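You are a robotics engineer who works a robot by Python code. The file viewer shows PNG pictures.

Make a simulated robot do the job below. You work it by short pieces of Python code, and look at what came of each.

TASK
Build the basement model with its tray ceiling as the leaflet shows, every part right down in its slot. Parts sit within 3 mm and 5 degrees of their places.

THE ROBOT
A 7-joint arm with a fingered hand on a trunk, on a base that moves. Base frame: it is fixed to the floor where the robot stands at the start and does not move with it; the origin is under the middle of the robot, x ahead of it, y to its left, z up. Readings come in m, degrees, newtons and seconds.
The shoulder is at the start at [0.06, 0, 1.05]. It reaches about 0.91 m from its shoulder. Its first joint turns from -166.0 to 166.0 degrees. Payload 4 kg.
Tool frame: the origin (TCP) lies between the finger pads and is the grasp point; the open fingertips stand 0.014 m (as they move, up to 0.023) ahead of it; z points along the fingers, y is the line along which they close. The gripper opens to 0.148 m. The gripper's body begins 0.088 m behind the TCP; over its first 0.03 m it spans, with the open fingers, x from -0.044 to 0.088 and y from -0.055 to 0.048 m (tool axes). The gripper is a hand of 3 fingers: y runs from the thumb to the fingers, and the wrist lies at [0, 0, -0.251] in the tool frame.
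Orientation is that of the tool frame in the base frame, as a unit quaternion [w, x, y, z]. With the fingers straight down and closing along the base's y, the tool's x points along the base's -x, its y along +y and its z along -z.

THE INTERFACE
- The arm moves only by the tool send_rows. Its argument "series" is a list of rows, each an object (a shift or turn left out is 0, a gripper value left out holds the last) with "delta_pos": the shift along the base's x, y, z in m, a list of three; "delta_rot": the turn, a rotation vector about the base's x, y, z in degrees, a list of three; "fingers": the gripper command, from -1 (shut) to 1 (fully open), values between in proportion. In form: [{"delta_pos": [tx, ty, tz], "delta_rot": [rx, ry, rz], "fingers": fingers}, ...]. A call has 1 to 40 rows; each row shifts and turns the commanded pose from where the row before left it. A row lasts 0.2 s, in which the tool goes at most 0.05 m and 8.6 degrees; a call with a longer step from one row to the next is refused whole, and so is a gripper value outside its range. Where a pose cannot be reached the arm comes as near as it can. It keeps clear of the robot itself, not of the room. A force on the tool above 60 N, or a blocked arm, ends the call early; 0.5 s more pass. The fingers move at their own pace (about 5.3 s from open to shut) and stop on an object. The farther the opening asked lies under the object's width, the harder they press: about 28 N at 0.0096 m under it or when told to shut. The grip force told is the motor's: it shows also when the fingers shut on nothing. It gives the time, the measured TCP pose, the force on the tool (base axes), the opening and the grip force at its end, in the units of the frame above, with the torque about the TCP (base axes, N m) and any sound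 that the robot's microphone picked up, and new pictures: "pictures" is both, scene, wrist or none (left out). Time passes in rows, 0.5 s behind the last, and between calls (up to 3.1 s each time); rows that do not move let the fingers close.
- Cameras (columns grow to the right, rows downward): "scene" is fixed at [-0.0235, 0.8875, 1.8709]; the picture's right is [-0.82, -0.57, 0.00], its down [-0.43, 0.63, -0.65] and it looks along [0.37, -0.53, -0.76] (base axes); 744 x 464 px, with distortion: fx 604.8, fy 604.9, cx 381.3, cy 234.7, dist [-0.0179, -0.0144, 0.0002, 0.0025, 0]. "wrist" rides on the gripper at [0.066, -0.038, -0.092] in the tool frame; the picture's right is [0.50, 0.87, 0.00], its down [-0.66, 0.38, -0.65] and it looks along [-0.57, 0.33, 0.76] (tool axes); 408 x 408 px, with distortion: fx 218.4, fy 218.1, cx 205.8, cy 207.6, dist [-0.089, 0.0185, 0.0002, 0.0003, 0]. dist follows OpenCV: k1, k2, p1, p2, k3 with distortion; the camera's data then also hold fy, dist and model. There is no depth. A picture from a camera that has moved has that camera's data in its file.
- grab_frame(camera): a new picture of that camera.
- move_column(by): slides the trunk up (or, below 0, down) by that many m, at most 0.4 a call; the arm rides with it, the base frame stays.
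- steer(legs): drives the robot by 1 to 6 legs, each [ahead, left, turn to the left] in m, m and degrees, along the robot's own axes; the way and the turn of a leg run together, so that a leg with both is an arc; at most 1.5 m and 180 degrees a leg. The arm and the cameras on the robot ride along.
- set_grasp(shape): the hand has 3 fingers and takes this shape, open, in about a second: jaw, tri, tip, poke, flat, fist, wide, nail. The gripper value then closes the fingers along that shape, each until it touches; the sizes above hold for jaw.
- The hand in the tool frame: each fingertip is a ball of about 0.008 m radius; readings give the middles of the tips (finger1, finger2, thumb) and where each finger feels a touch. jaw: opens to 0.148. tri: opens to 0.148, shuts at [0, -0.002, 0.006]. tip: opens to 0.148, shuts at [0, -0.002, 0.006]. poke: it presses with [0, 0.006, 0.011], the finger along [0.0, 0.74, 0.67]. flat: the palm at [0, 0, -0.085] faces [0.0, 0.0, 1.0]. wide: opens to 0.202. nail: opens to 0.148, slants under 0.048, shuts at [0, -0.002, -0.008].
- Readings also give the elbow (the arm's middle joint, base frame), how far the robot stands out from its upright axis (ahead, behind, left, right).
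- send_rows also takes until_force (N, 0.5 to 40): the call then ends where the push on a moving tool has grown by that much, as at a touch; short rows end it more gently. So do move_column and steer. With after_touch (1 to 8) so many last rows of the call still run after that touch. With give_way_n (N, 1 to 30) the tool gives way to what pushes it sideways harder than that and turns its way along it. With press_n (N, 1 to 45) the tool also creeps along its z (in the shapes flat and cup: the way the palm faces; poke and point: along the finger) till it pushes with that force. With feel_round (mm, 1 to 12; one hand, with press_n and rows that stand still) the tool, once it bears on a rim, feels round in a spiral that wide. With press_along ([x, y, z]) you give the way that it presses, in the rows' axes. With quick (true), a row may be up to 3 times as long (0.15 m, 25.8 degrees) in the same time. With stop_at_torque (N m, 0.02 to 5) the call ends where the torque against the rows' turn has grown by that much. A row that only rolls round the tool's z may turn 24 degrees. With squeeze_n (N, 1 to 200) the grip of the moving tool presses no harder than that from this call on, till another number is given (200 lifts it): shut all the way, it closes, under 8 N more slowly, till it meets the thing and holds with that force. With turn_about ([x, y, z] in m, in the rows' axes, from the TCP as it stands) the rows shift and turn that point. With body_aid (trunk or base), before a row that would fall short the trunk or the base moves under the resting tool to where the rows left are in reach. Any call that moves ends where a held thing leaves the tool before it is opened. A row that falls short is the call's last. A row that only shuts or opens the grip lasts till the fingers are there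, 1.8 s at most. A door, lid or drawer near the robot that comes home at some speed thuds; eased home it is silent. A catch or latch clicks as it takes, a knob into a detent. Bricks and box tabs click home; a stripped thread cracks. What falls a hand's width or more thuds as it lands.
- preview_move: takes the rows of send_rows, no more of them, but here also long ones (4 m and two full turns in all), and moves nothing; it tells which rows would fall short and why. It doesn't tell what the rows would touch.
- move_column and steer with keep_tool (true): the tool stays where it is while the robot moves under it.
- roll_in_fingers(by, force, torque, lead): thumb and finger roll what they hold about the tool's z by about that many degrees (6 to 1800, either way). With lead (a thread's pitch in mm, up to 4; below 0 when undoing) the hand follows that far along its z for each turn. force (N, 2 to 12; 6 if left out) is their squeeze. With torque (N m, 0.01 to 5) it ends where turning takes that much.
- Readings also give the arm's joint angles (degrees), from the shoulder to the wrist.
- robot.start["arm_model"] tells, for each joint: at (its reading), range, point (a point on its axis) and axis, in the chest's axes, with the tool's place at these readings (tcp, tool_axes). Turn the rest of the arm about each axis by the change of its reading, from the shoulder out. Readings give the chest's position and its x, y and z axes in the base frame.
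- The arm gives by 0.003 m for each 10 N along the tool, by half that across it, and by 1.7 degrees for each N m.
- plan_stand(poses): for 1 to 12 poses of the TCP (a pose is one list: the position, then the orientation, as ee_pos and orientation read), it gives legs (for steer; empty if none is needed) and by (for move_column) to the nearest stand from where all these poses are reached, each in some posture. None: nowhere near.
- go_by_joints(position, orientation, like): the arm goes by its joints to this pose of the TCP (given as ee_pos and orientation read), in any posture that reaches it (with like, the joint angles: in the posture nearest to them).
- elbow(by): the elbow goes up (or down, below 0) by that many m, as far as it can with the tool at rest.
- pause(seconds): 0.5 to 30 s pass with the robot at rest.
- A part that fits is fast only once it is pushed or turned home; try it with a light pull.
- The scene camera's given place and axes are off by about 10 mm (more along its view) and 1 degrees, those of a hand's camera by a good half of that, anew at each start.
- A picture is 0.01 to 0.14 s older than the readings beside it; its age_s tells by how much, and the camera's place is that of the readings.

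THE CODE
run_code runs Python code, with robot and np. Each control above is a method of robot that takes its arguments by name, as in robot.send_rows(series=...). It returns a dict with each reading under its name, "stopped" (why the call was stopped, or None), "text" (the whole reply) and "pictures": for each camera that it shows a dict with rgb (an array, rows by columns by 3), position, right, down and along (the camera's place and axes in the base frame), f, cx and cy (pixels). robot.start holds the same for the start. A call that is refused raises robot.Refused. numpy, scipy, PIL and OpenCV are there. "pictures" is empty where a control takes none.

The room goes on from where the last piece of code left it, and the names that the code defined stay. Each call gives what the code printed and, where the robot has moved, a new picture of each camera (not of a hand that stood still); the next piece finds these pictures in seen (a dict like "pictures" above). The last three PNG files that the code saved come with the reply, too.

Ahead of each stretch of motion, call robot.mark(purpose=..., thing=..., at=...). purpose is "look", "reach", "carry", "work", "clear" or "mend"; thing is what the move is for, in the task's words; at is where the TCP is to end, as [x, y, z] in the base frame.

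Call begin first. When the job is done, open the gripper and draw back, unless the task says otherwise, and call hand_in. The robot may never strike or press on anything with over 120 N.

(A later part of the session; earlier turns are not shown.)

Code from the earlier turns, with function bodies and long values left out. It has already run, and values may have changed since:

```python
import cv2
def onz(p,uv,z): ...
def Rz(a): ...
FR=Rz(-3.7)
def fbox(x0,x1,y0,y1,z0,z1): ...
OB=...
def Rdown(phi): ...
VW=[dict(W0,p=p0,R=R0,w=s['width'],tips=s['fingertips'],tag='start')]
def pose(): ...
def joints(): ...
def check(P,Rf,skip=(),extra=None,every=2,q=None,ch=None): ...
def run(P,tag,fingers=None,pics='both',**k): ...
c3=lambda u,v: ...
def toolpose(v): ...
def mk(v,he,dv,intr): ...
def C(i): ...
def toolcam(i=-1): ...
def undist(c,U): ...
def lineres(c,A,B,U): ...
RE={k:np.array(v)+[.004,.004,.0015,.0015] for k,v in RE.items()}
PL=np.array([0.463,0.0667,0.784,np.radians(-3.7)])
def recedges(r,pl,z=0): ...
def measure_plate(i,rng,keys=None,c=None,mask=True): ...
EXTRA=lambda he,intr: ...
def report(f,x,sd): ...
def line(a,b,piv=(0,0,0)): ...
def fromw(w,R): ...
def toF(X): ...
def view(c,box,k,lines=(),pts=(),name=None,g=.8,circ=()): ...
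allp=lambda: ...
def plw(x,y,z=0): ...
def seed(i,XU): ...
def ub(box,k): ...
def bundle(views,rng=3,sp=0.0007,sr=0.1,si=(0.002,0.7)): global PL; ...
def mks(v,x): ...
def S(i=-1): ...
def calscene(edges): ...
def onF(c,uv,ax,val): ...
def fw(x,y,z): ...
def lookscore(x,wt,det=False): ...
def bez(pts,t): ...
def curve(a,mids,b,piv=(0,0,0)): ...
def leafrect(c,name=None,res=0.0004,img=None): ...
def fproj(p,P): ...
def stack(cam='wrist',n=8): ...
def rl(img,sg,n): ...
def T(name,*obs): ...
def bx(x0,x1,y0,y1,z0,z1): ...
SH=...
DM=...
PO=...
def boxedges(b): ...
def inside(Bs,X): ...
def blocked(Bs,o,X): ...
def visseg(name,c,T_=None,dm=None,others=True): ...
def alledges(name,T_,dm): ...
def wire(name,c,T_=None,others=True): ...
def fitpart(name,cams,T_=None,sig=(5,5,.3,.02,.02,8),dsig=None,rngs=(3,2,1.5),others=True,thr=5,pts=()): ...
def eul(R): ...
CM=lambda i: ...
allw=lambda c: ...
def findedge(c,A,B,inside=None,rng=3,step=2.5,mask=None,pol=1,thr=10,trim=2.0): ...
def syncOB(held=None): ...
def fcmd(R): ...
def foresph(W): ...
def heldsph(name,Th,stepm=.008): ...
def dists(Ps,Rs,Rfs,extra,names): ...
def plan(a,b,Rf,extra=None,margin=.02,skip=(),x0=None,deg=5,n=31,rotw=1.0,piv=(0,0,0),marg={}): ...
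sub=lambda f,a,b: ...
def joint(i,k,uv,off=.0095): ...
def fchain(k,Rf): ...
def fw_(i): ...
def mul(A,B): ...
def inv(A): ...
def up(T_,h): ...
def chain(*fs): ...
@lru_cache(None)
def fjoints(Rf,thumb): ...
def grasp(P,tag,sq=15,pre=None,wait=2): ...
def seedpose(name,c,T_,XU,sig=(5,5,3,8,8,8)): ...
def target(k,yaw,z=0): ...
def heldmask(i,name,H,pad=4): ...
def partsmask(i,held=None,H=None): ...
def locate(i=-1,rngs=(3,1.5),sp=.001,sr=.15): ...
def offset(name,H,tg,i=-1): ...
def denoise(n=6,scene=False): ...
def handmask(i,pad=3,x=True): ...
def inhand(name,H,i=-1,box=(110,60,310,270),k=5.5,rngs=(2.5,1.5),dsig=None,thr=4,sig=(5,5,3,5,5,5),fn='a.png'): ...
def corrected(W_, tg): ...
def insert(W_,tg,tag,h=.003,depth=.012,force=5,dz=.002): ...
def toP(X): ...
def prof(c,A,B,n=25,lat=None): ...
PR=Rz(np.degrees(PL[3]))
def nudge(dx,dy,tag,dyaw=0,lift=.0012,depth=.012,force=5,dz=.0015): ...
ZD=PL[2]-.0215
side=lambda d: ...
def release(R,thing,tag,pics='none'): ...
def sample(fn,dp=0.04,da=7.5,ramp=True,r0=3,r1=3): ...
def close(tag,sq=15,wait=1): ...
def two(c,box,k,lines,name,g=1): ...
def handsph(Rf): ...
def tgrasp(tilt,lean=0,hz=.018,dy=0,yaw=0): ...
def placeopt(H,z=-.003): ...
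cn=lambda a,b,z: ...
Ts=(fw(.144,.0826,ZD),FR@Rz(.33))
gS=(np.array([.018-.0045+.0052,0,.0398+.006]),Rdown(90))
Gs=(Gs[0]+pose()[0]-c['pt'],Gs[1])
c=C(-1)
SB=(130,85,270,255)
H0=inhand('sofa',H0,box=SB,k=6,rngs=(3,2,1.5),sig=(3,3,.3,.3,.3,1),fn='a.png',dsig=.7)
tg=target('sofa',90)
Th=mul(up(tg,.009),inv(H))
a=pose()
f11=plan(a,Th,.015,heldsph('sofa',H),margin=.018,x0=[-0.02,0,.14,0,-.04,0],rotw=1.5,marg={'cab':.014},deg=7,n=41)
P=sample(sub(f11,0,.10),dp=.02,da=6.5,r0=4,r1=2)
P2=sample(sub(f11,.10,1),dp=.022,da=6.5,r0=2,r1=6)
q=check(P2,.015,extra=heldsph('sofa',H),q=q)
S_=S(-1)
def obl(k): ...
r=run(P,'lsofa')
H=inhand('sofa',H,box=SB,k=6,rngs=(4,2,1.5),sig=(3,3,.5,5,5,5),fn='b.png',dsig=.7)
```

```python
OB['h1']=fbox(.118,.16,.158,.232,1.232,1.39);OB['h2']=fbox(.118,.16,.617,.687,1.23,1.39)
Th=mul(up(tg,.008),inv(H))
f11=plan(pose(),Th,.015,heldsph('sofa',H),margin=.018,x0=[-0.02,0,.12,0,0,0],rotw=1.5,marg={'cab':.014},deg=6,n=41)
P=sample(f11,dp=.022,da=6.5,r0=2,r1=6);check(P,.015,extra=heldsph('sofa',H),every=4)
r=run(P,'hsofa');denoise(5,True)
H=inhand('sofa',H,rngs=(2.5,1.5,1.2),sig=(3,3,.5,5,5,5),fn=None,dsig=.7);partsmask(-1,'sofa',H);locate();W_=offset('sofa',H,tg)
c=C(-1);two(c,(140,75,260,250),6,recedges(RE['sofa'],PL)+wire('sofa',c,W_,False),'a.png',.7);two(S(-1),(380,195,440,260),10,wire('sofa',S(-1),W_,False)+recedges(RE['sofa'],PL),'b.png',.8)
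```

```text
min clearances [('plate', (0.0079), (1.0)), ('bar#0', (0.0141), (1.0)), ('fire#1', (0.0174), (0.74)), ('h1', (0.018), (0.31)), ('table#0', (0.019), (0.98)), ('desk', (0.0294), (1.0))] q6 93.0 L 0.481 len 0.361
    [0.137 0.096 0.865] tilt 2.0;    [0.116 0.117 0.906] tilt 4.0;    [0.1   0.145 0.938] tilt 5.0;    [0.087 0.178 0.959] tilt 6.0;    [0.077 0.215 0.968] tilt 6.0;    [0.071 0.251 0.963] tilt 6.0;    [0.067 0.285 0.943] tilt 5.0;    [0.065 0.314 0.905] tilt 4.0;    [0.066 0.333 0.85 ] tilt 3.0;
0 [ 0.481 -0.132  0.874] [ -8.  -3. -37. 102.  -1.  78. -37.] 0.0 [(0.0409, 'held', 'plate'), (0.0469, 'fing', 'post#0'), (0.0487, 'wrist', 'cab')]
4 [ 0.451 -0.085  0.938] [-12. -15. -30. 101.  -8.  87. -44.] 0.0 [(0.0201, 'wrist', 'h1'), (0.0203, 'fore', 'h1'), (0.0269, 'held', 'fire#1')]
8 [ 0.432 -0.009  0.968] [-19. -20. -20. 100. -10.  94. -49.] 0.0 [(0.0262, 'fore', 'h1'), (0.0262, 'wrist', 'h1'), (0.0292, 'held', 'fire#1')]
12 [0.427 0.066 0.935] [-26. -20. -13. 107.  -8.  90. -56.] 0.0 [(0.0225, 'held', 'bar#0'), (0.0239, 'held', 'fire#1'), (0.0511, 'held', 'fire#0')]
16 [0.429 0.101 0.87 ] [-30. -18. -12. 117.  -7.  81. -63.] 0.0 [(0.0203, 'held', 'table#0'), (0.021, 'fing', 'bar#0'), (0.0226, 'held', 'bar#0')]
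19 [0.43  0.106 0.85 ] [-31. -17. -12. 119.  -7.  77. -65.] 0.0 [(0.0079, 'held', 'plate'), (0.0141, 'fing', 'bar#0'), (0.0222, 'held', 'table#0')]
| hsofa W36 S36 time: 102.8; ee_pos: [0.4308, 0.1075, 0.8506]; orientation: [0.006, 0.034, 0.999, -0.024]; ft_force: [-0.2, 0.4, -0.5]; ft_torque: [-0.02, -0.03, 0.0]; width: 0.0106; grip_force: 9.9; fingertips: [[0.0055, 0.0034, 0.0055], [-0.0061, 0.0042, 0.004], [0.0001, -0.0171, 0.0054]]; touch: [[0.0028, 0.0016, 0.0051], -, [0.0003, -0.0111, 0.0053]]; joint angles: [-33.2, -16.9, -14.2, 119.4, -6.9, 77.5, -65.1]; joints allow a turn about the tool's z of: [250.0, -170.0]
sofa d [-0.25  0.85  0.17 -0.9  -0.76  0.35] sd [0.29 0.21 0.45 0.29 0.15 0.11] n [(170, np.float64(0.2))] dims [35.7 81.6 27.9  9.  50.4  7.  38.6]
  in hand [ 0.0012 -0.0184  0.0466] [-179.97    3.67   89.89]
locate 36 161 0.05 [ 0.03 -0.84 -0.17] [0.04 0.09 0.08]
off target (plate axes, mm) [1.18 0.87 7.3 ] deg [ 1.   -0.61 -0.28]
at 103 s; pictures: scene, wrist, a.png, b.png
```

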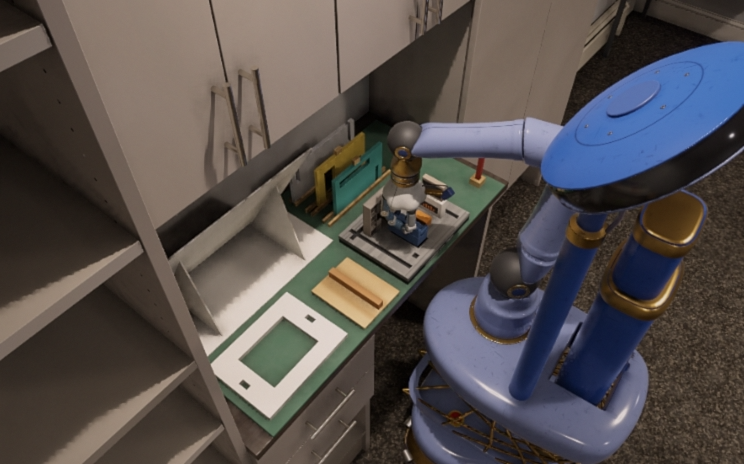

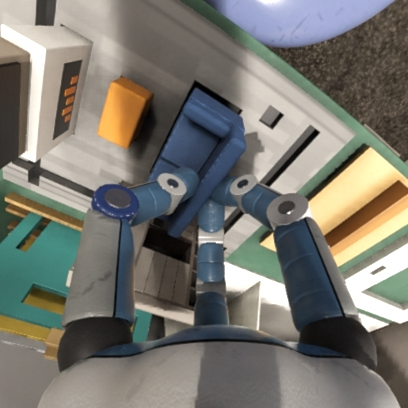

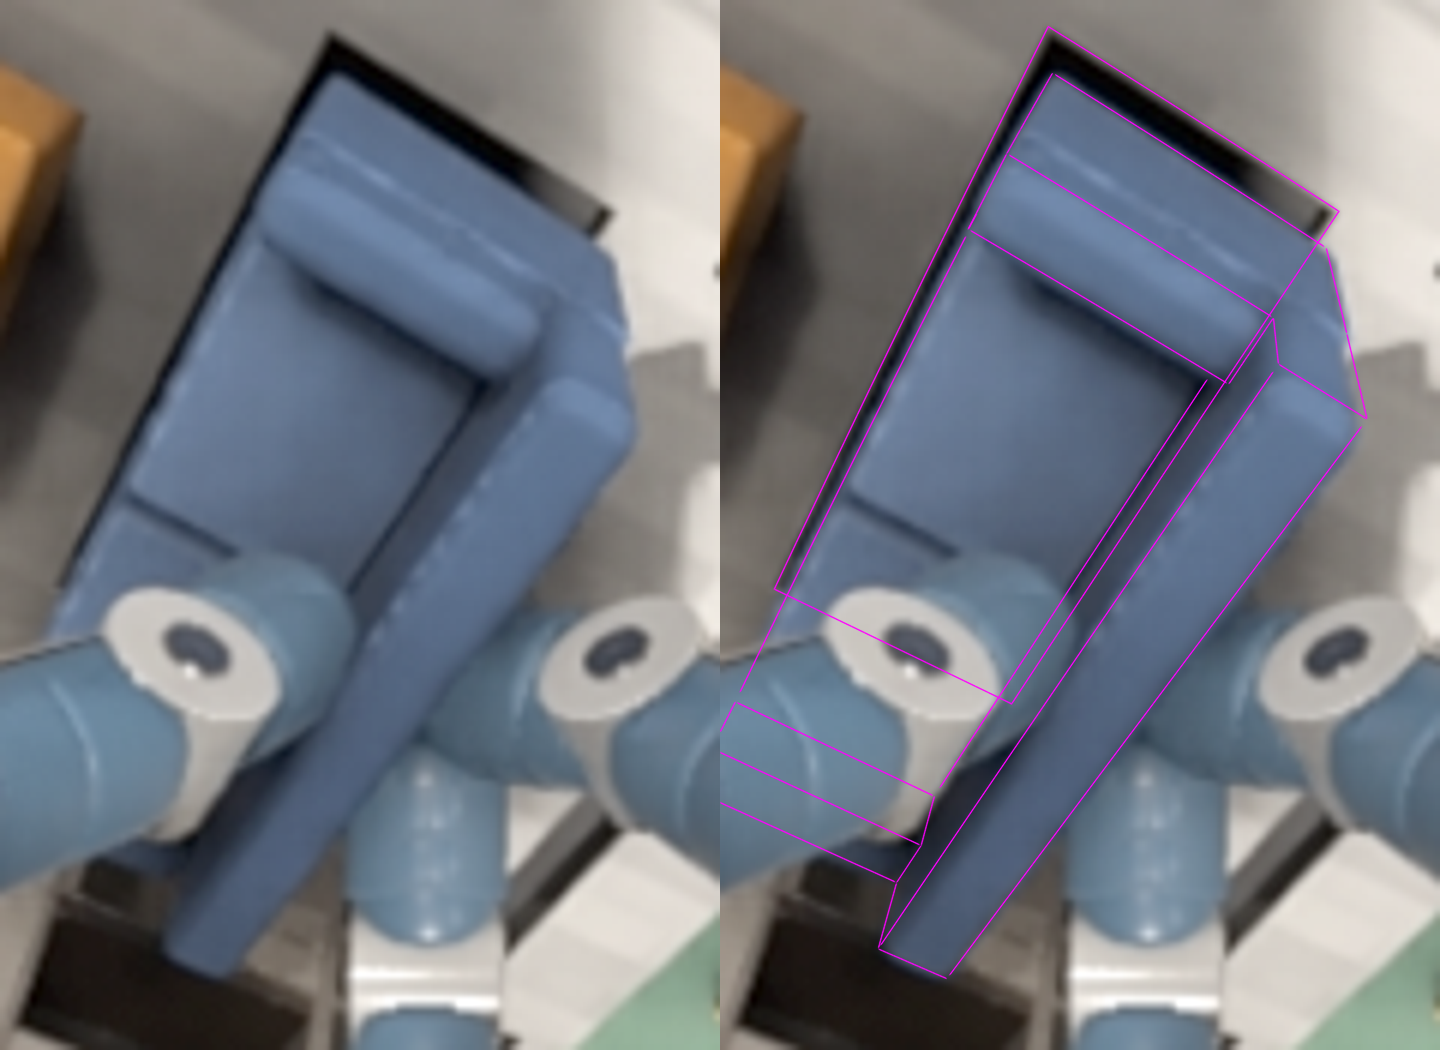

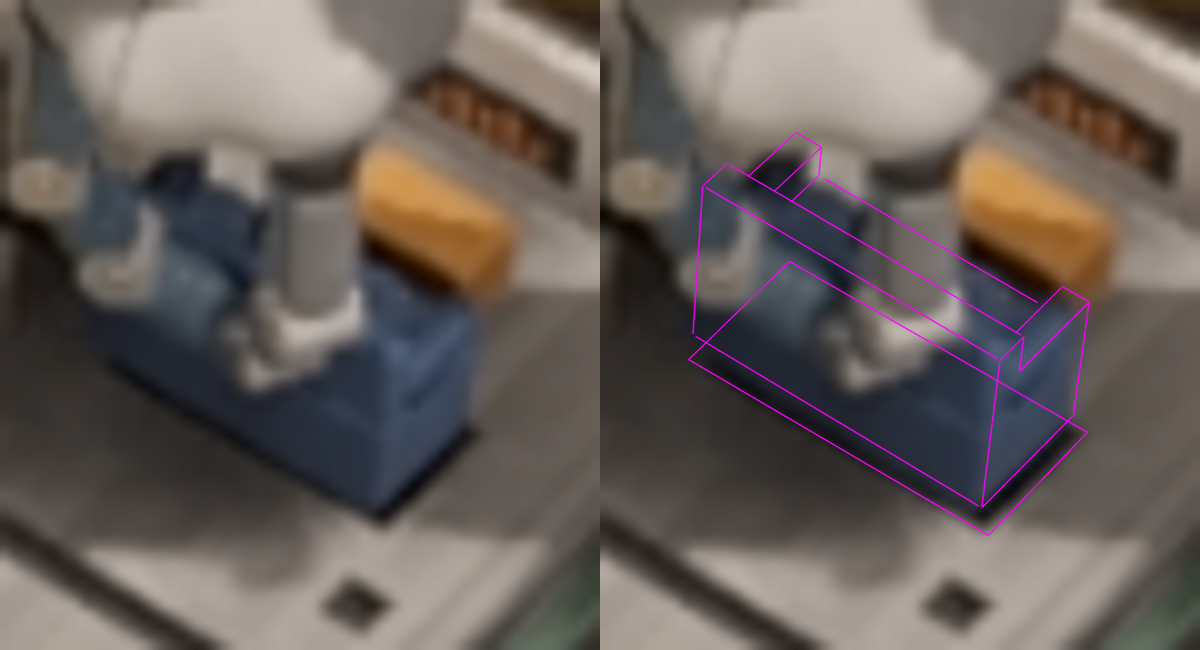

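```python
r=insert(W_,tg,'isofa',h=.003,depth=.012,force=4,dz=.0015)
H=inhand('sofa',H,rngs=(2.5,1.5,1.2),sig=(3,3,.5,5,5,5),fn=None,dsig=.7);partsmask(-1,'sofa',H);locate();W_=offset('sofa',H,tg)
c=C(-1);two(c,(140,75,260,250),6,recedges(RE['sofa'],PL),'a.png',.7);two(S(-1),(380,195,440,260),10,wire('sofa',S(-1),W_,False)+recedges(RE['sofa'],PL),'b.png',.8)
```

```text
| isofa W37 S37 time: 104.6; ee_pos: [0.4292, 0.1069, 0.8423]; orientation: [0.002, 0.03, 0.999, -0.031]; ft_force: [-2.0, 0.0, 1.0]; ft_torque: [-0.01, -0.04, -0.01]; width: 0.0107; grip_force: 9.9; fingertips: [[0.0055, 0.0034, 0.0055], [-0.0061, 0.0042, 0.004], [0.0001, -0.0171, 0.0054]]; touch: [[0.0035, 0.0016, 0.0053], -, [0.0002, -0.0122, 0.0062]]; joint angles: [-33.3, -16.3, -13.8, 120.4, -7.5, 76.8, -64.8]; joints allow a turn about the tool's z of: [250.0, -170.0]; stopped in row 7: the force on the tool changed by as much as was asked; the commanded pose now lies on the row's line, as far along as the tool got
sunk below rim (mm) 0.6
sofa d [ 0.6  -0.45 -0.29  0.62  0.58 -0.22] sd [0.28 0.11 0.45 0.13 0.15 0.08] n [(212, np.float64(0.17))] dims [35.7 82.6 28.2  9.2 50.7  7.1 39.5]
  in hand [ 0.0018 -0.0188  0.0464] [-179.39    3.04   89.7 ]
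locate 37 143 0.04 [-0.41 -1.44 -0.95] [-0.05  0.11  0.09]
off target (plate axes, mm) [-1.35 -0.25  0.02] deg [-0.63  0.49  0.39]
at 105 s; pictures: scene, wrist, a.png, b.png
```

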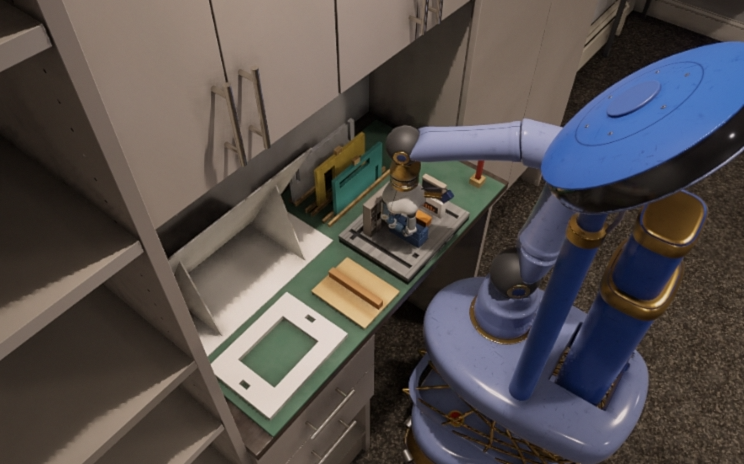

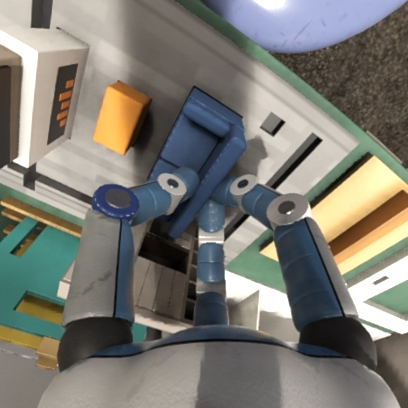

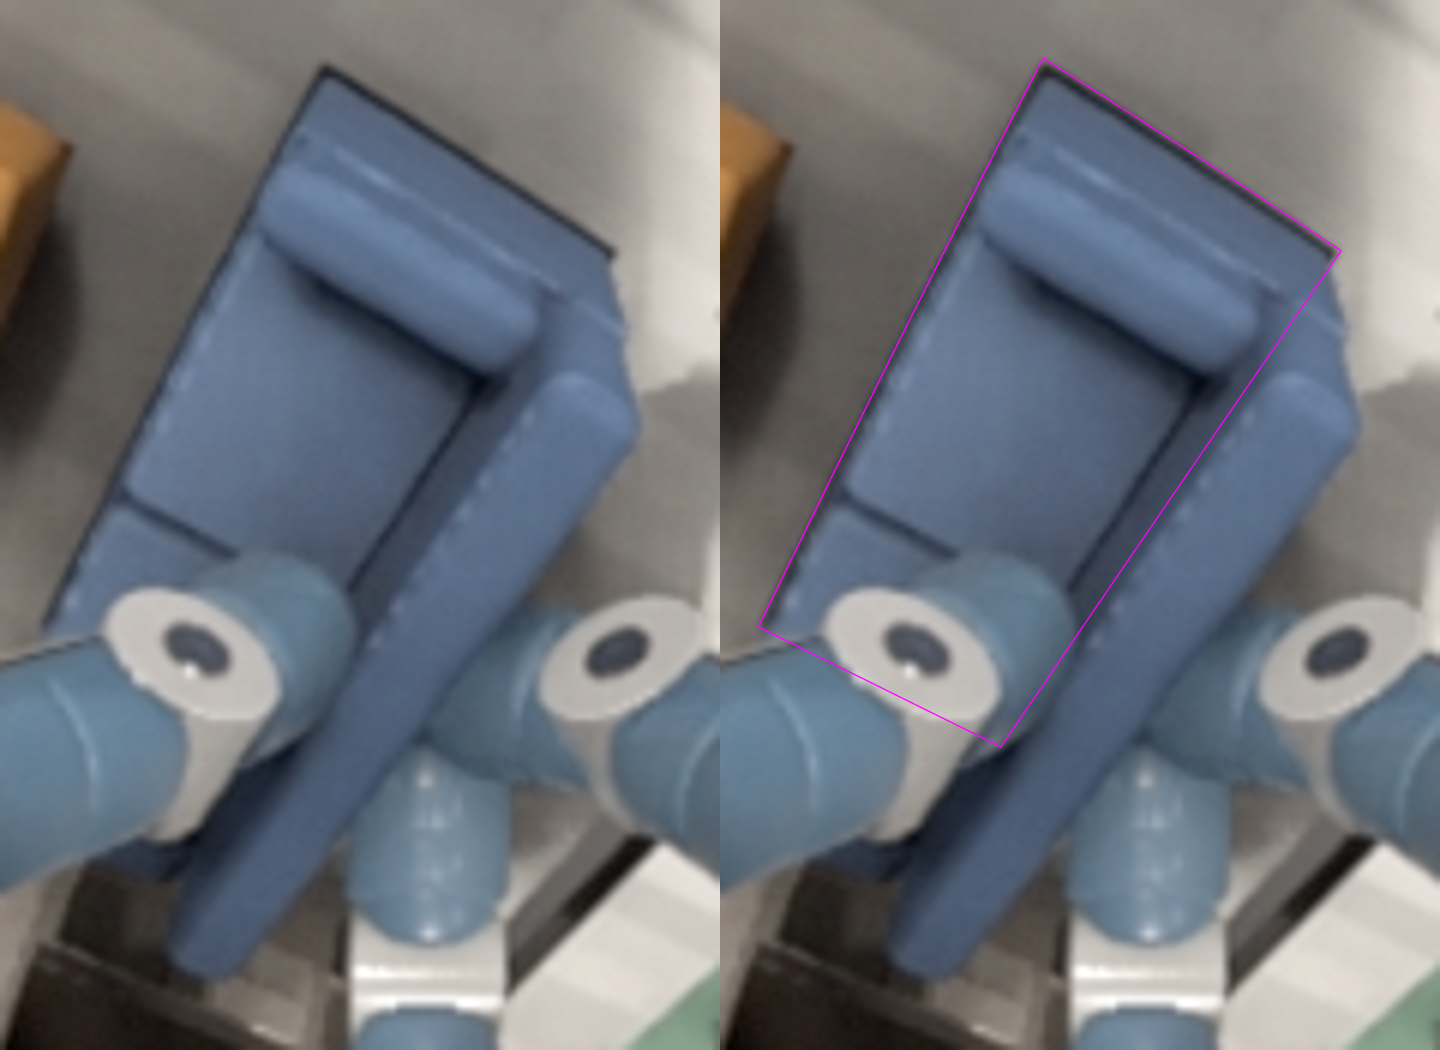

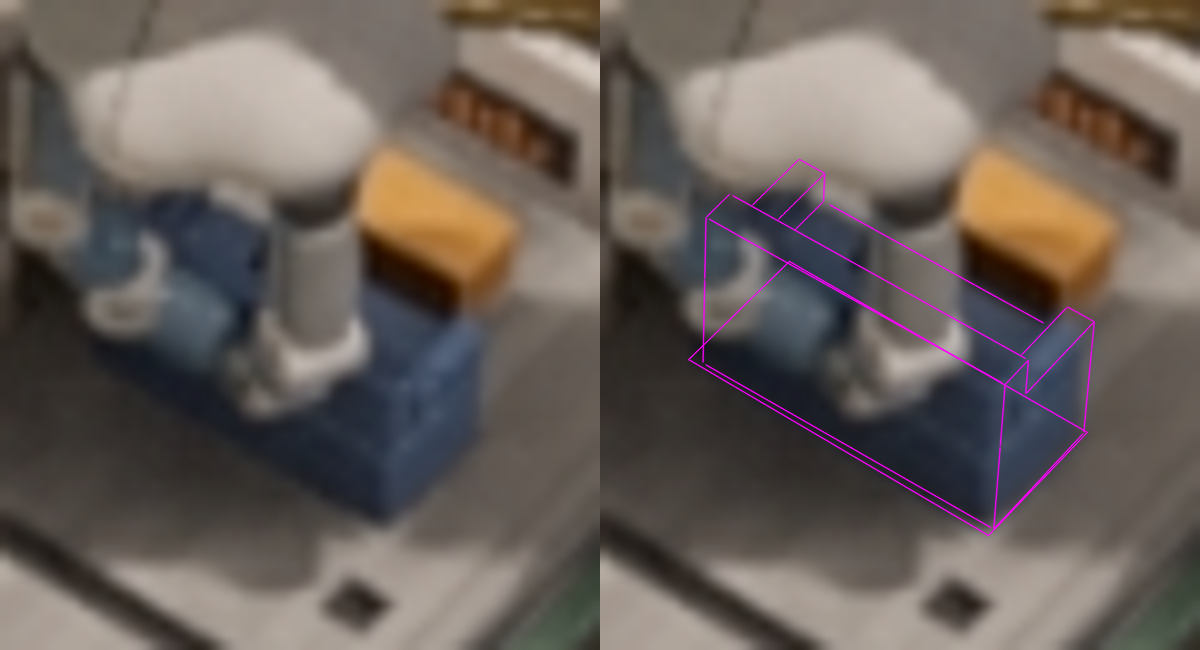

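```python
denoise(8);c=C(-1);r_=RE['sofa'];print(r_*1e3,toP(c['position']))
ds=np.linspace(-.002,.004,16)
print((ds*1e3).round(1))
for y in (.008,.022,.036): print('near end',y,prof(c,plw(r_[0]+ds[0],y),plw(r_[0]+ds[-1],y),16,.003*PR[:,1]))
for x in (-.063,-.04,-.015,.008): print('left side',x,prof(c,plw(x,r_[2]+ds[0]),plw(x,r_[2]+ds[-1]),16,.003*PR[:,0]))
two(c,(215,100,255,150),17,recedges(RE['sofa'],PL),'a.png',.7)
def shift(i,j,box):
    a,b=[cv2.GaussianBlur(VW[k]['rgb'].astype('f4').mean(2),(0,0),.7)[box[1]:box[3],box[0]:box[2]] for k in(i,j)]
    w=np.eye(2,3,dtype='f4');cv2.findTransformECC(a,b,w,cv2.MOTION_TRANSLATION,(3,100,1e-6),None,1);return w[:,2]
for b in [(186,100,232,142),(160,150,180,166),(163,225,183,243),(228,132,250,152)]: print(b,shift(36,37,b))
```

```text
[-69.4347  15.6402   2.3876  41.5511] [-0.0992  0.0051  0.1554]
[-2.  -1.6 -1.2 -0.8 -0.4  0.   0.4  0.8  1.2  1.6  2.   2.4  2.8  3.2
  3.6  4. ]
near end 0.008 [91 88 87 85 74 46 18 10 21 44 61 67 68 70 71 73]
near end 0.022 [90 88 87 86 74 48 21 13 28 50 65 70 72 74 76 78]
near end 0.036 [162 160 158 153 133  86  38  20  30  52  67  71  73  75  77  80]
left side -0.063 [85 81 78 73 59 37 24 34 57 71 75 78 82 86 88 89]
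left side -0.04 [ 42  44  45  43  35  24  24  40  60  77  99 122 135 133 126 120]
left side -0.015 [ 35  35  35  32  26  19  18  27  43  64  87 110 124 127 123 119]
left side 0.008 [ 74  73  71  65  51  34  23  23  38  64  92 114 123 120 113 108]
(186, 100, 232, 142) [-1.218  -0.2713]
(160, 150, 180, 166) [-0.4808  0.1348]
(163, 225, 183, 243) [-15.2895  -4.7702]
(228, 132, 250, 152) [-0.401  -0.9944]
at 105 s; pictures: a.png
```

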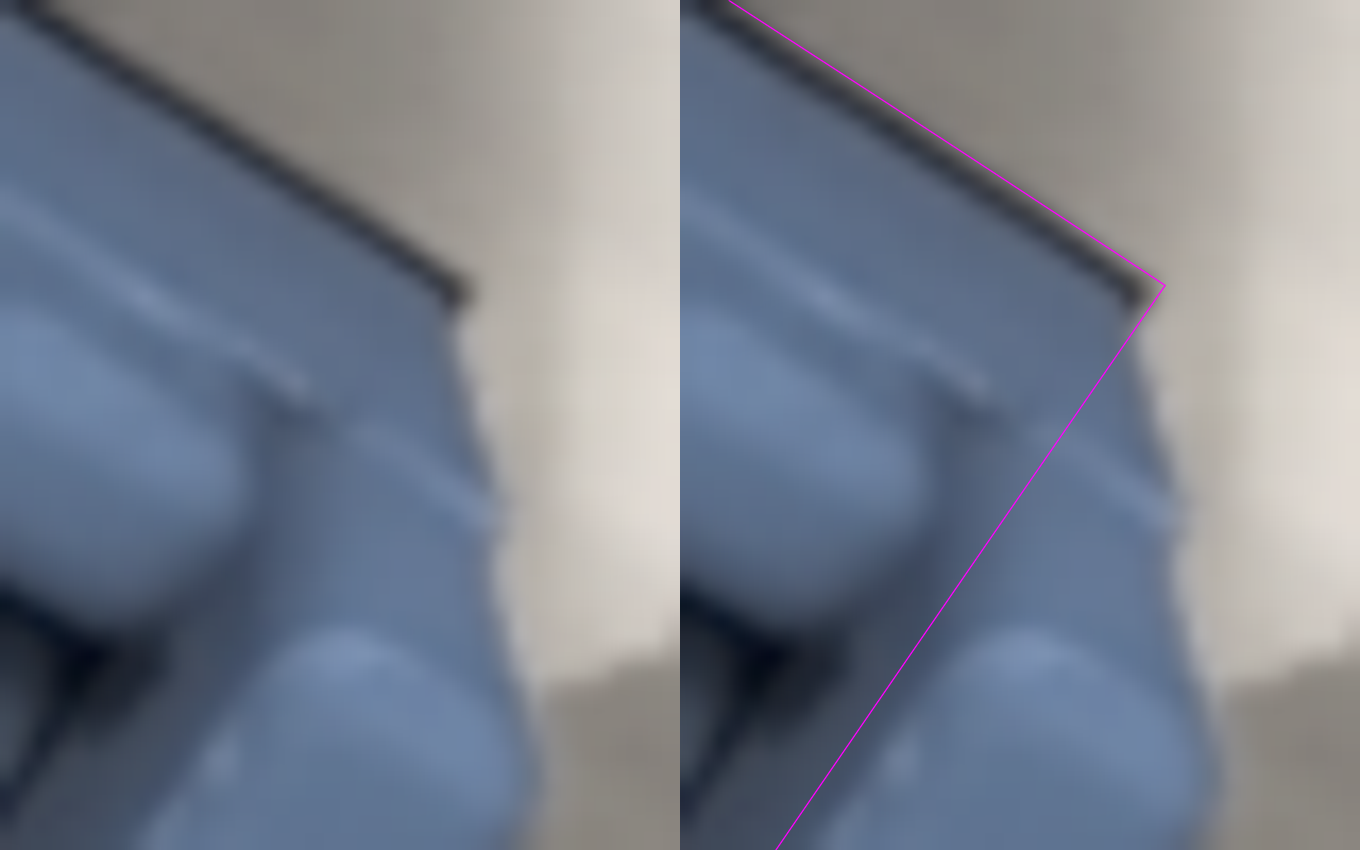

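```python
r=nudge(-.45,-.5,'isofa2',dyaw=-.4,lift=.001,depth=.012,force=4)
H=inhand('sofa',H,rngs=(2.5,1.5,1.2),sig=(3,3,.5,5,5,5),fn=None,dsig=.7);partsmask(-1,'sofa',H);locate();W_=offset('sofa',H,tg)
c=C(-1);two(c,(140,75,260,250),6,recedges(RE['sofa'],PL),'a.png',.7)
for y in (.008,.036): print('near end',y,prof(c,plw(r_[0]+ds[0],y),plw(r_[0]+ds[-1],y),16,.003*PR[:,1]))
for x in (-.063,.008): print('left side',x,prof(c,plw(x,r_[2]+ds[0]),plw(x,r_[2]+ds[-1]),16,.003*PR[:,0]))
```

```text
| isofa2 W38 S38 time: 107.3; ee_pos: [0.4284, 0.1065, 0.8335]; orientation: [0.0, 0.033, 0.999, -0.032]; ft_force: [-0.8, 0.4, 1.9]; ft_torque: [-0.02, 0.02, 0.03]; width: 0.0107; grip_force: 9.9; fingertips: [[0.0055, 0.0034, 0.0055], [-0.0061, 0.0042, 0.004], [0.0001, -0.0171, 0.0054]]; touch: [-, -, [0.0001, -0.0122, 0.006]]; joint angles: [-33.2, -16.0, -13.8, 121.6, -7.4, 75.3, -64.3]; joints allow a turn about the tool's z of: [250.0, -170.0]; stopped in row 11: the force on the tool changed by as much as was asked; the commanded pose now lies on the row's line, as far along as the tool got
went down (mm) 8.8
sofa d [-1.29 -0.07  0.25  0.24 -1.37 -0.3 ] sd [0.28 0.18 0.45 0.24 0.15 0.09] n [(173, np.float64(0.2))] dims [35.5 81.4 28.1  8.9 50.7  7.1 38. ]
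  in hand [ 0.0005 -0.0189  0.0466] [179.25   2.79  89.33]
locate 38 145 0.05 [ 0.5  -1.29 -0.39] [-0.02 -0.02  0.06]
off target (plate axes, mm) [-0.07 -0.38 -8.47] deg [-0.89 -0.83  0.29]
near end 0.008 [92 89 88 87 78 57 35 29 32 40 48 54 59 65 69 73]
near end 0.036 [167 163 162 155 132  89  49  35  39  48  55  61  67  72  76  79]
left side -0.063 [ 91  86  82  79  66  39  18  23  51  80  96 103 105 105 106 107]
left side 0.008 [ 79  77  76  69  57  43  37  47  71  98 120 136 138 131 122 115]
at 107 s; pictures: scene, wrist, a.png
```

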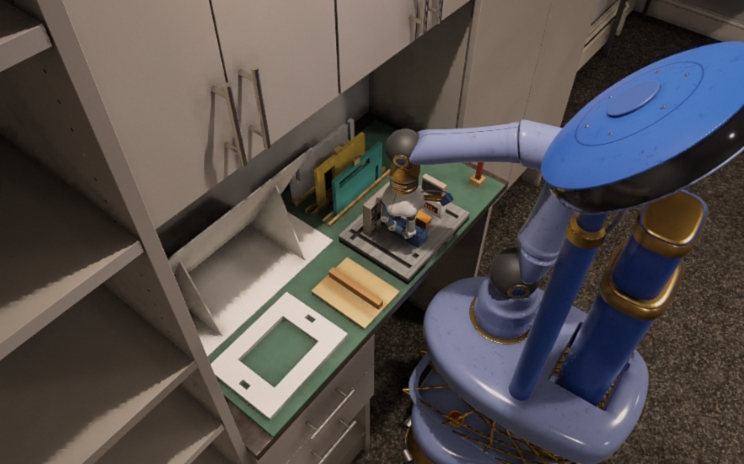

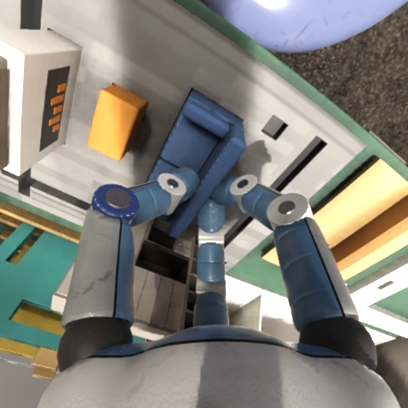

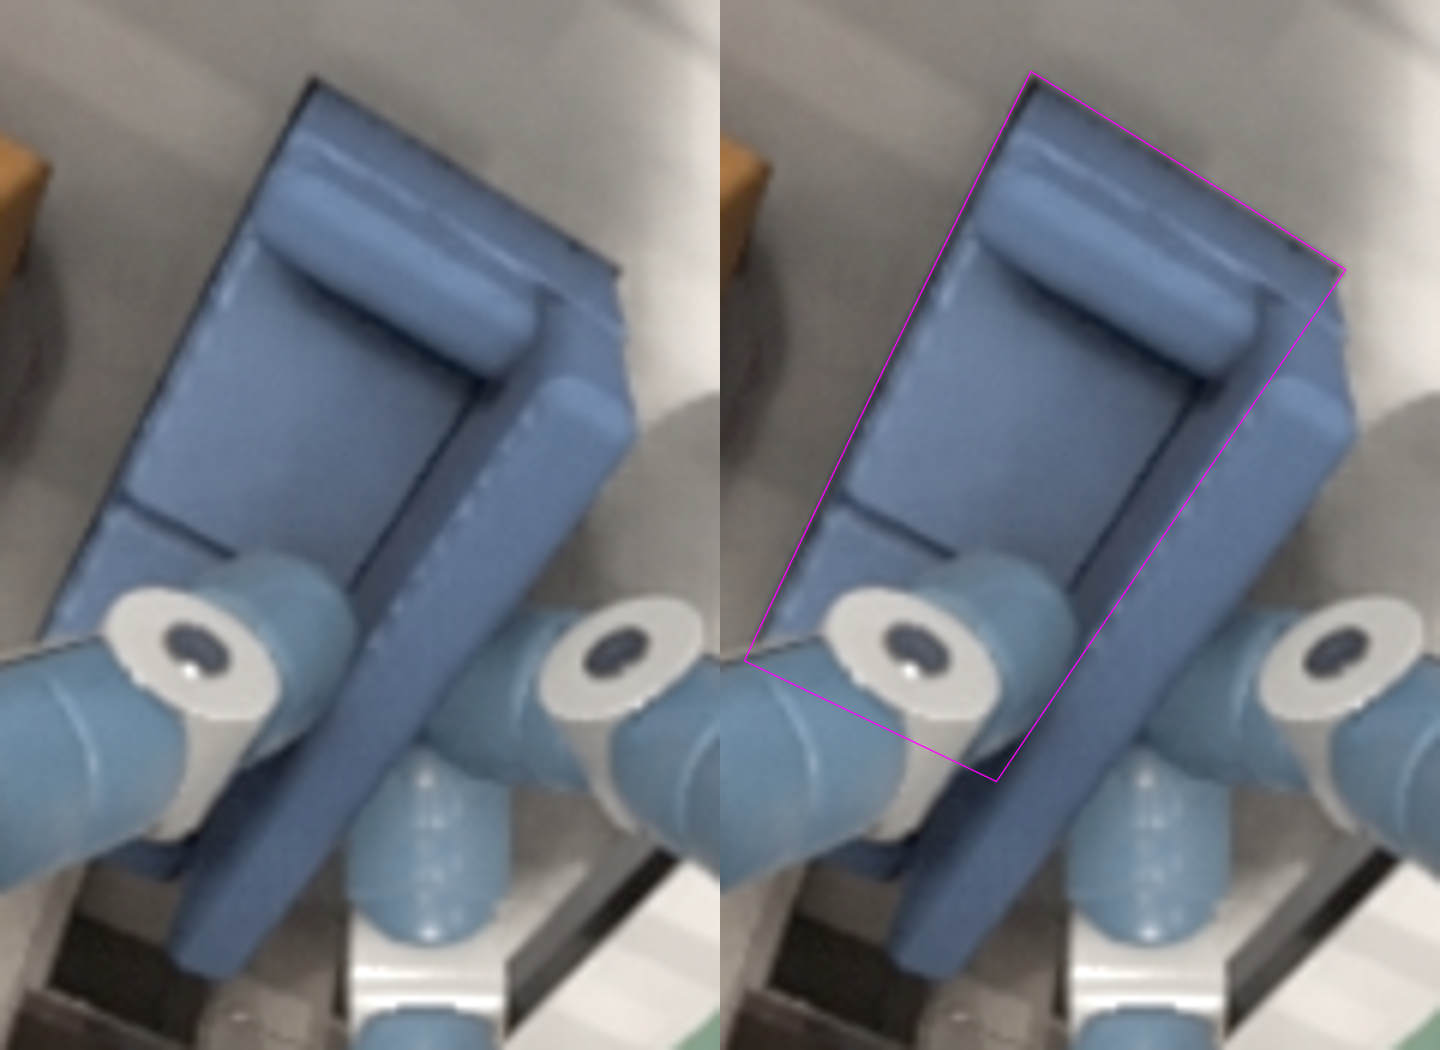

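```python
r=release(.026,'sofa','rsofa')
for k,y in(('fire',-90),('bar',0),('table',-90),('sofa',90)):PO[k]=target(k,y,-.009)
SH['ttop']=lambda d:[bx(-d[0]/2,d[0]/2,-d[1]/2,d[1]/2,-.5,d[2])];DM['ttop']=DM['table'].copy()
_po=PO.pop('table');SH['plate']=lambda d:[bx(-d[0]/2,d[0]/2,-d[1]/2,d[1]/2,-d[2],0)];DM['plate']=np.array([.2,.25,.0215]);PO['plate']=(PL[:3].copy(),PR)
fitpart('table',[(C(i),handmask(i,1,False)) for i in (31,36,37,38)]+[(S(32),None)],_po,sig=(2,2,3,2,2,2),rngs=(2.5,1.5),dsig=[.5,.5,.01]);PO['table']=_po
fitpart('fire',[(C(i),handmask(i,1,False)) for i in (31,36,37,38)]+[(S(32),None)],sig=(2,2,3,2,2,2),rngs=(2.5,1.5))
OB.pop('plate');PO['post']=(fw(.0451,.0466,ZD),FR@Rz(.3));syncOB();OB['holder']=fbox(.03,.06,.031,.062,.774,.791)
gP=(np.array([0,.0022,.076]),Rdown(180));Gp=mul(PO['post'],gP);Vp=up(Gp,.062)
f12=plan(pose(),Vp,.026,margin=.018,x0=[0,0,.08,0,0,0],rotw=3,marg={'cab':.016},deg=5,n=41)
P=sample(f12,dp=.025,da=6.5,r0=5,r1=5);check(P,.026);
```

```text
| rsofa W38 S38 time: 108.7; ee_pos: [0.4285, 0.1066, 0.833]; orientation: [0.0, 0.033, 0.999, -0.032]; ft_force: [-0.2, -0.6, 0.2]; mean force: [-0.15, 0.03, 0.53]; ft_torque: [-0.01, 0.02, -0.01]; width: 0.0361; grip_force: 0.0; fingertips: [[0.0226, 0.0125, 0.0057], [-0.0217, 0.013, 0.0059], [0.0001, -0.0267, 0.0063]]; joint angles: [-33.1, -16.0, -13.8, 121.7, -7.4, 75.2, -64.3]; joints allow a turn about the tool's z of: [250.0, -170.0]
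table d [-0.16  0.09  1.51  0.62 -1.62  0.47] sd [0.14 0.14 0.11 0.31 0.28 0.12] n [(54, np.float64(0.12)), (73, np.float64(0.22)), (78, np.float64(0.13)), (83, np.float64(0.15)), (17, np.float64(0.19))] dims [22.8 39.  26. ]
fire d [-0.61  1.79 -0.33  1.25  0.73 -1.12] sd [0.08 0.09 0.08 0.09 0.06 0.05] n [(111, np.float64(0.25)), (132, np.float64(0.44)), (112, np.float64(0.28)), (98, np.float64(0.31)), (69, np.float64(0.33))] dims 
min clearances [('sofa#0', (0.0043), (0.0)), ('sofa#1', (0.0058), (0.0)), ('bar#0', (0.0081), (0.0)), ('post#0', (0.0163), (1.0)), ('sofa#2', (0.0194), (0.0)), ('sofa#3', (0.0196), (0.0))] q6 95.0 L 0.481 len 0.364
    [0.065 0.333 0.833] tilt 4.0;    [0.056 0.322 0.887] tilt 3.0;    [0.05  0.294 0.921] tilt 3.0;    [0.047 0.255 0.94 ] tilt 2.0;    [0.046 0.211 0.951] tilt 2.0;    [0.045 0.164 0.954] tilt 1.0;    [0.045 0.119 0.949] tilt 1.0;    [0.045 0.08  0.937] tilt 1.0;    [0.045 0.049 0.913] tilt 0.0;
0 [0.428 0.107 0.838] [-33. -16. -14. 121.  -7.  76. -64.] 0.0 [(0.0059, 'tip', 'sofa#1'), (0.009, 'fing', 'bar#0'), (0.0091, 'tip', 'sofa#0')]
2 [0.423 0.104 0.861] [-33. -18. -13. 118.  -7.  80. -65.] 0.0 [(0.0138, 'tip', 'sofa#1'), (0.0163, 'fing', 'bar#0'), (0.0243, 'tip', 'bar#0')]
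4 [0.415 0.088 0.901] [-33. -20. -15. 113.  -8.  88. -67.] 0.0 [(0.0351, 'fing', 'bar#0'), (0.0361, 'tip', 'bar#0'), (0.0486, 'tip', 'sofa#1')]
6 [0.408 0.051 0.931] [-31. -23. -18. 109. -10.  93. -73.] 0.0 [(0.0396, 'tip', 'fire#1'), (0.0535, 'fing', 'fire#1'), (0.0583, 'tip', 'bar#0')]
8 [0.403 0.006 0.947] [-30. -25. -24. 106. -12.  96. -80.] 0.0 [(0.0412, 'wrist', 'h1'), (0.0413, 'fore', 'h1'), (0.0436, 'tip', 'fire#1')]
10 [ 0.399 -0.042  0.953] [-29. -25. -31. 104. -14.  98. -88.] 0.0 [(0.0389, 'wrist', 'h1'), (0.039, 'fore', 'h1'), (0.0493, 'tip', 'fire#1')]
12 [ 0.396 -0.09   0.952] [-29. -25. -39. 102. -16.  97. -96.] 0.0 [(0.0414, 'wrist', 'h1'), (0.0415, 'fore', 'h1'), (0.061, 'palm', 'h1')]
14 [ 0.393 -0.137  0.941] [ -31.  -23.  -48.  100.  -18.   95. -104.] 0.0 [(0.0371, 'tip', 'post#0'), (0.057, 'fing', 'post#0'), (0.0675, 'wrist', 'h1')]
16 [ 0.391 -0.166  0.923] [ -32.  -22.  -56.  100.  -18.   92. -109.] 0.0 [(0.0198, 'tip', 'post#0'), (0.0425, 'fing', 'post#0'), (0.0648, 'wrist', 'right')]
18 [ 0.39  -0.176  0.913] [ -33.  -22.  -58.  101.  -19.   91. -110.] 0.0 [(0.0163, 'tip', 'post#0'), (0.0379, 'fing', 'post#0'), (0.058, 'wrist', 'right')]
at 109 s; pictures: scene, wrist
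```

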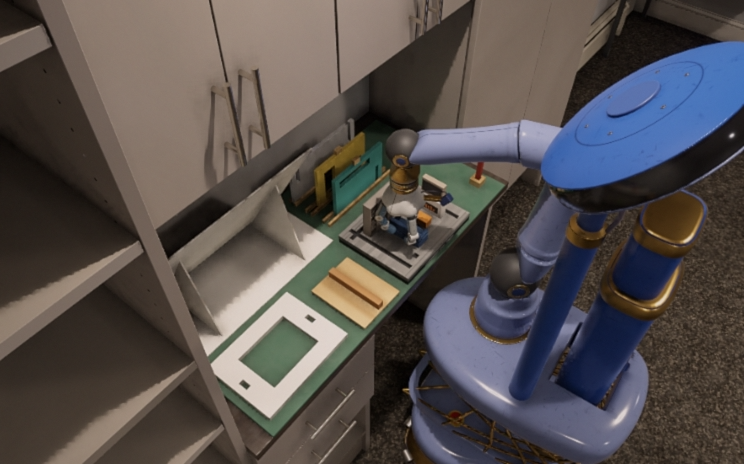

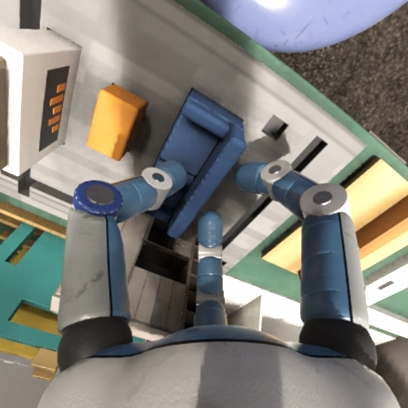

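```python
robot.mark(purpose='reach',thing='post',at=Gp[0].tolist())
r=run(P,'Vp');denoise(3)
SH['holder']=SH['table'];DM['holder']=np.array([.03,.03,.015]);PO['holder']=(fw(.0447,.0466,ZD),FR@Rz(.3));OB.pop('holder')
PO['holder'],DM['holder']=fitpart('holder',[CM(i) for i in (-1,32,33,35,2)],rngs=(3,2,1.5),dsig=2)
Tp,dmp=fitpart('post',[CM(i) for i in (-1,32,33,35,2,0)],sig=(3,3,.1,2,2,4),rngs=(4,2,1.5),dsig=1);print(toF(Tp[0]),eul(FR.T@Tp[1]))
Tp,_=fitpart('post',[CM(-1)],Tp,sig=(3,3,.1,.5,.5,2),rngs=(3,2,1.5),dsig=.5);print(toF(Tp[0]),eul(FR.T@Tp[1]))
view(C(-1),(130,70,290,230),6.5,wire('post',C(-1),Tp)+wire('holder',C(-1)),name='a.png',g=.7);
```

```text
| Vp W39 S39 time: 113.0; ee_pos: [0.3922, -0.1774, 0.9131]; orientation: [-0.002, 0.028, 1.0, -0.002]; ft_force: [0.4, -1.0, 0.4]; ft_torque: [-0.01, 0.01, 0.02]; width: 0.036; grip_force: 0.0; fingertips: [[0.0226, 0.0125, 0.0057], [-0.0217, 0.013, 0.0059], [0.0001, -0.0267, 0.0063]]; joint angles: [-31.6, -20.5, -58.3, 100.6, -17.5, 90.6, -111.9]; joints allow a turn about the tool's z of: [300.0, -100.0]
holder d [-0.22 -1.22 -1.15 -0.   -0.   -0.3 ] sd [0.05 0.07 0.19 0.02 0.02 0.23] n [(45, np.float64(0.33)), (63, np.float64(0.61)), (71, np.float64(0.24)), (66, np.float64(0.98)), (39, np.float64(0.29))] dims [29.9 29.5 15.5]
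post d [-0.77 -1.68  0.01 -0.36  0.15  0.77] sd [0.09 0.12 0.1  0.08 0.06 0.28] n [(76, np.float64(0.57)), (70, np.float64(0.25)), (47, np.float64(0.18)), (116, np.float64(0.25)), (17, np.float64(0.16)), (41, np.float64(0.1))] dims [ 11.5  11.5 116.9]
[0.0444 0.0449 0.7749] [-0.37  0.13  1.07]
post d [-0.77  0.49  0.    0.11  0.24 -2.46] sd [0.81 0.45 0.1  0.23 0.38 0.75] n [(75, np.float64(0.15))] dims [ 11.1  11.6 116.1]
[0.0436 0.0453 0.7749] [-0.27  0.38 -1.39]
at 113 s; pictures: scene, wrist, a.png
```

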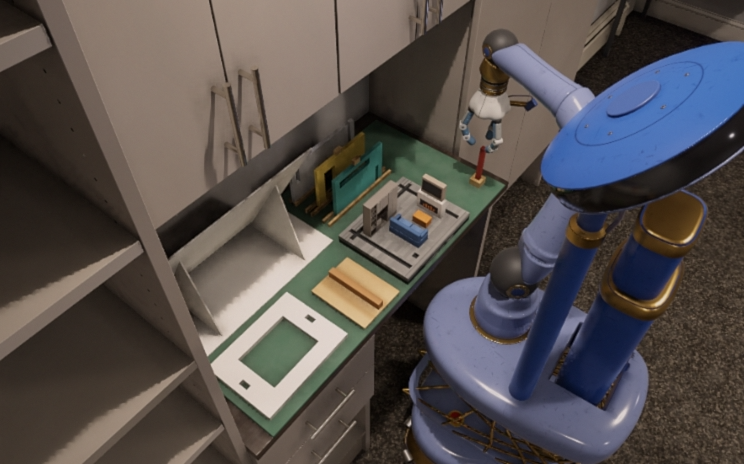

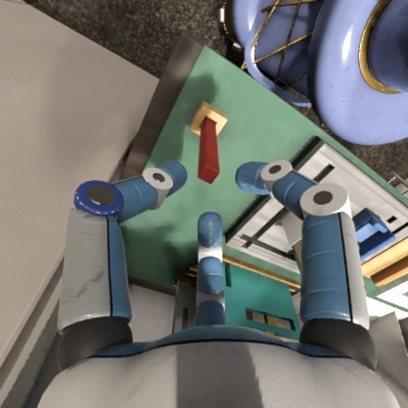

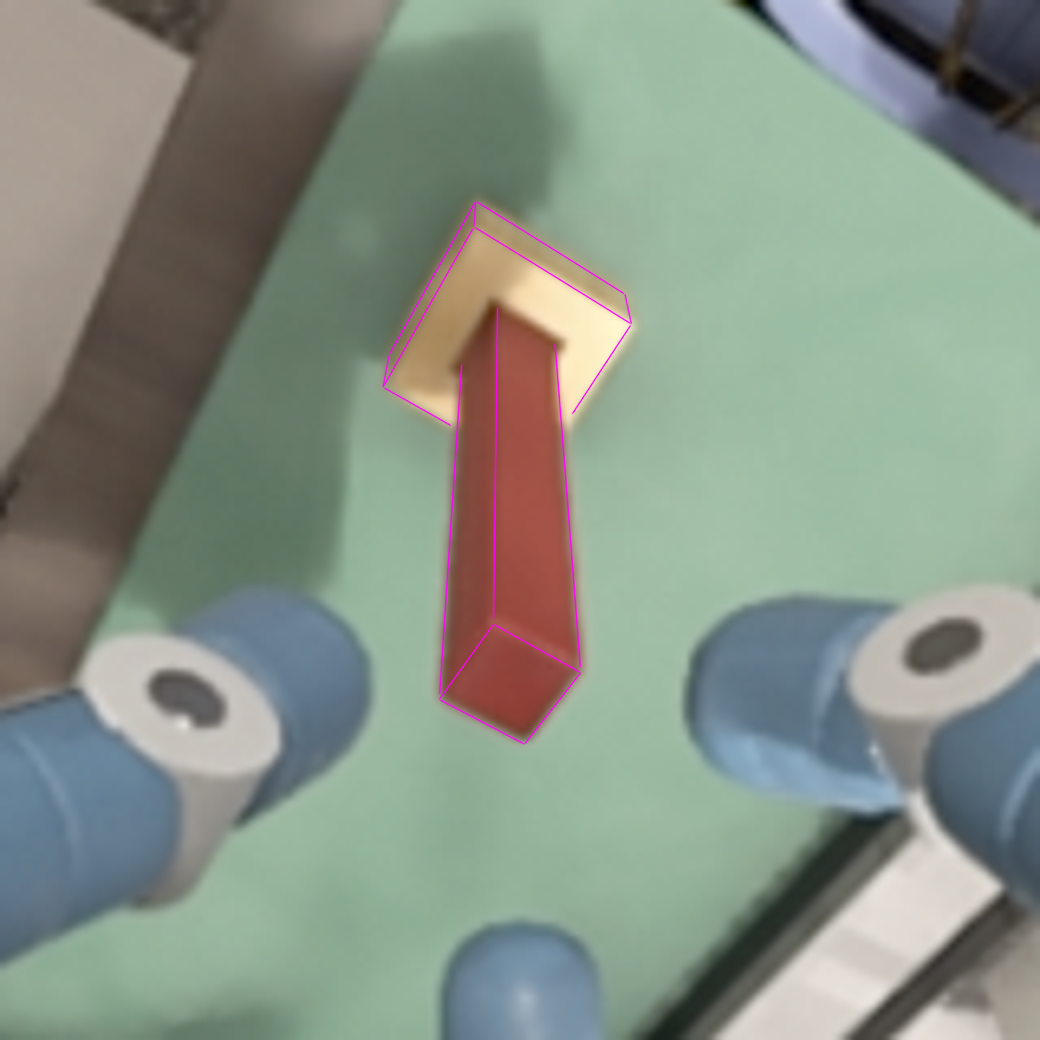

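```python
import inspect,time
print(pose(),joints())
print(OB.keys()); print(DM); print({k:(np.round(v[0],4),np.round(eul(v[1]),1)) for k,v in PO.items()})
```

```text
(array([ 0.3922, -0.1774,  0.9131]), array([[-0.9984,  0.0559, -0.0041],
       [ 0.056 ,  0.9984, -0.0039],
       [ 0.0039, -0.0041, -1.    ]])) [ -31.6  -20.5  -58.3  100.6  -17.5   90.6 -111.9]
dict_keys(['cab', 'h1', 'h2', 'back', 'right', 'left', 'desk', 'leaf', 'leafsup', 'rack', 'sofa#0', 'sofa#1', 'sofa#2', 'sofa#3', 'fire#0', 'fire#1', 'bar#0', 'post#0', 'teal#0', 'teal#1', 'teal#2', 'teal#3', 'yellow#0', 'yellow#1', 'yellow#2', 'yellow#3', 'grey#0', 'grey#1', 'grey#2', 'grey#3', 'plate#0', 'table#0'])
{'sofa': array([0.036 , 0.082 , 0.029 , 0.009 , 0.05  , 0.0073, 0.0385]), 'fire': array([0.019 , 0.069 , 0.058 , 0.014 , 0.0595, 0.103 ]), 'bar': array([0.021, 0.099, 0.104]), 'table': array([0.0233, 0.0393, 0.026 ]), 'post': array([0.011, 0.011, 0.116]), 'teal': array([ 0.0094,  0.1737,  0.1163, -0.0674,  0.0112,  0.057 ,  0.0074,
        0.0196,  0.0132]), 'yellow': array([ 0.0092,  0.1736,  0.1194, -0.0671,  0.0111,  0.0611,  0.0079,
        0.02  ,  0.0134]), 'grey': array([0.0091, 0.2279, 0.1192, 0.0943, 0.0112, 0.0582]), 'ttop': array([0.0233, 0.0393, 0.026 ]), 'plate': array([0.2   , 0.25  , 0.0215]), 'holder': array([0.0299, 0.0295, 0.0155])}
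{'sofa': (array([0.4275, 0.0851, 0.7874]), array([ 0. ,  0. , 86.6])), 'fire': (array([ 0.4268, -0.0118,  0.7874]), array([  0. ,   0. , -93.4])), 'bar': (array([0.5019, 0.0926, 0.7874]), array([ 0. ,  0. , -3.4])), 'post': (array([ 0.39  , -0.1784,  0.7749]), array([ 0. ,  0. , -3.4])), 'teal': (array([0.606 , 0.0352, 0.777 ]), array([-0.1,  0.2, -3.4])), 'yellow': (array([0.6582, 0.0318, 0.7741]), array([-0.2,  1.3, -3.4])), 'grey': (array([0.7151, 0.0312, 0.7745]), array([-0. ,  0. , -3.3])), 'plate': (array([0.4531, 0.0616, 0.7964]), array([ 0. ,  0. , -3.4])), 'table': (array([0.4246, 0.0333, 0.7874]), array([  0. ,   0. , -93.4])), 'holder': (array([ 0.3894, -0.1796,  0.7737]), array([-0. , -0. , -3.7]))}
at 113 s; pictures: none, as the robot has not moved
```

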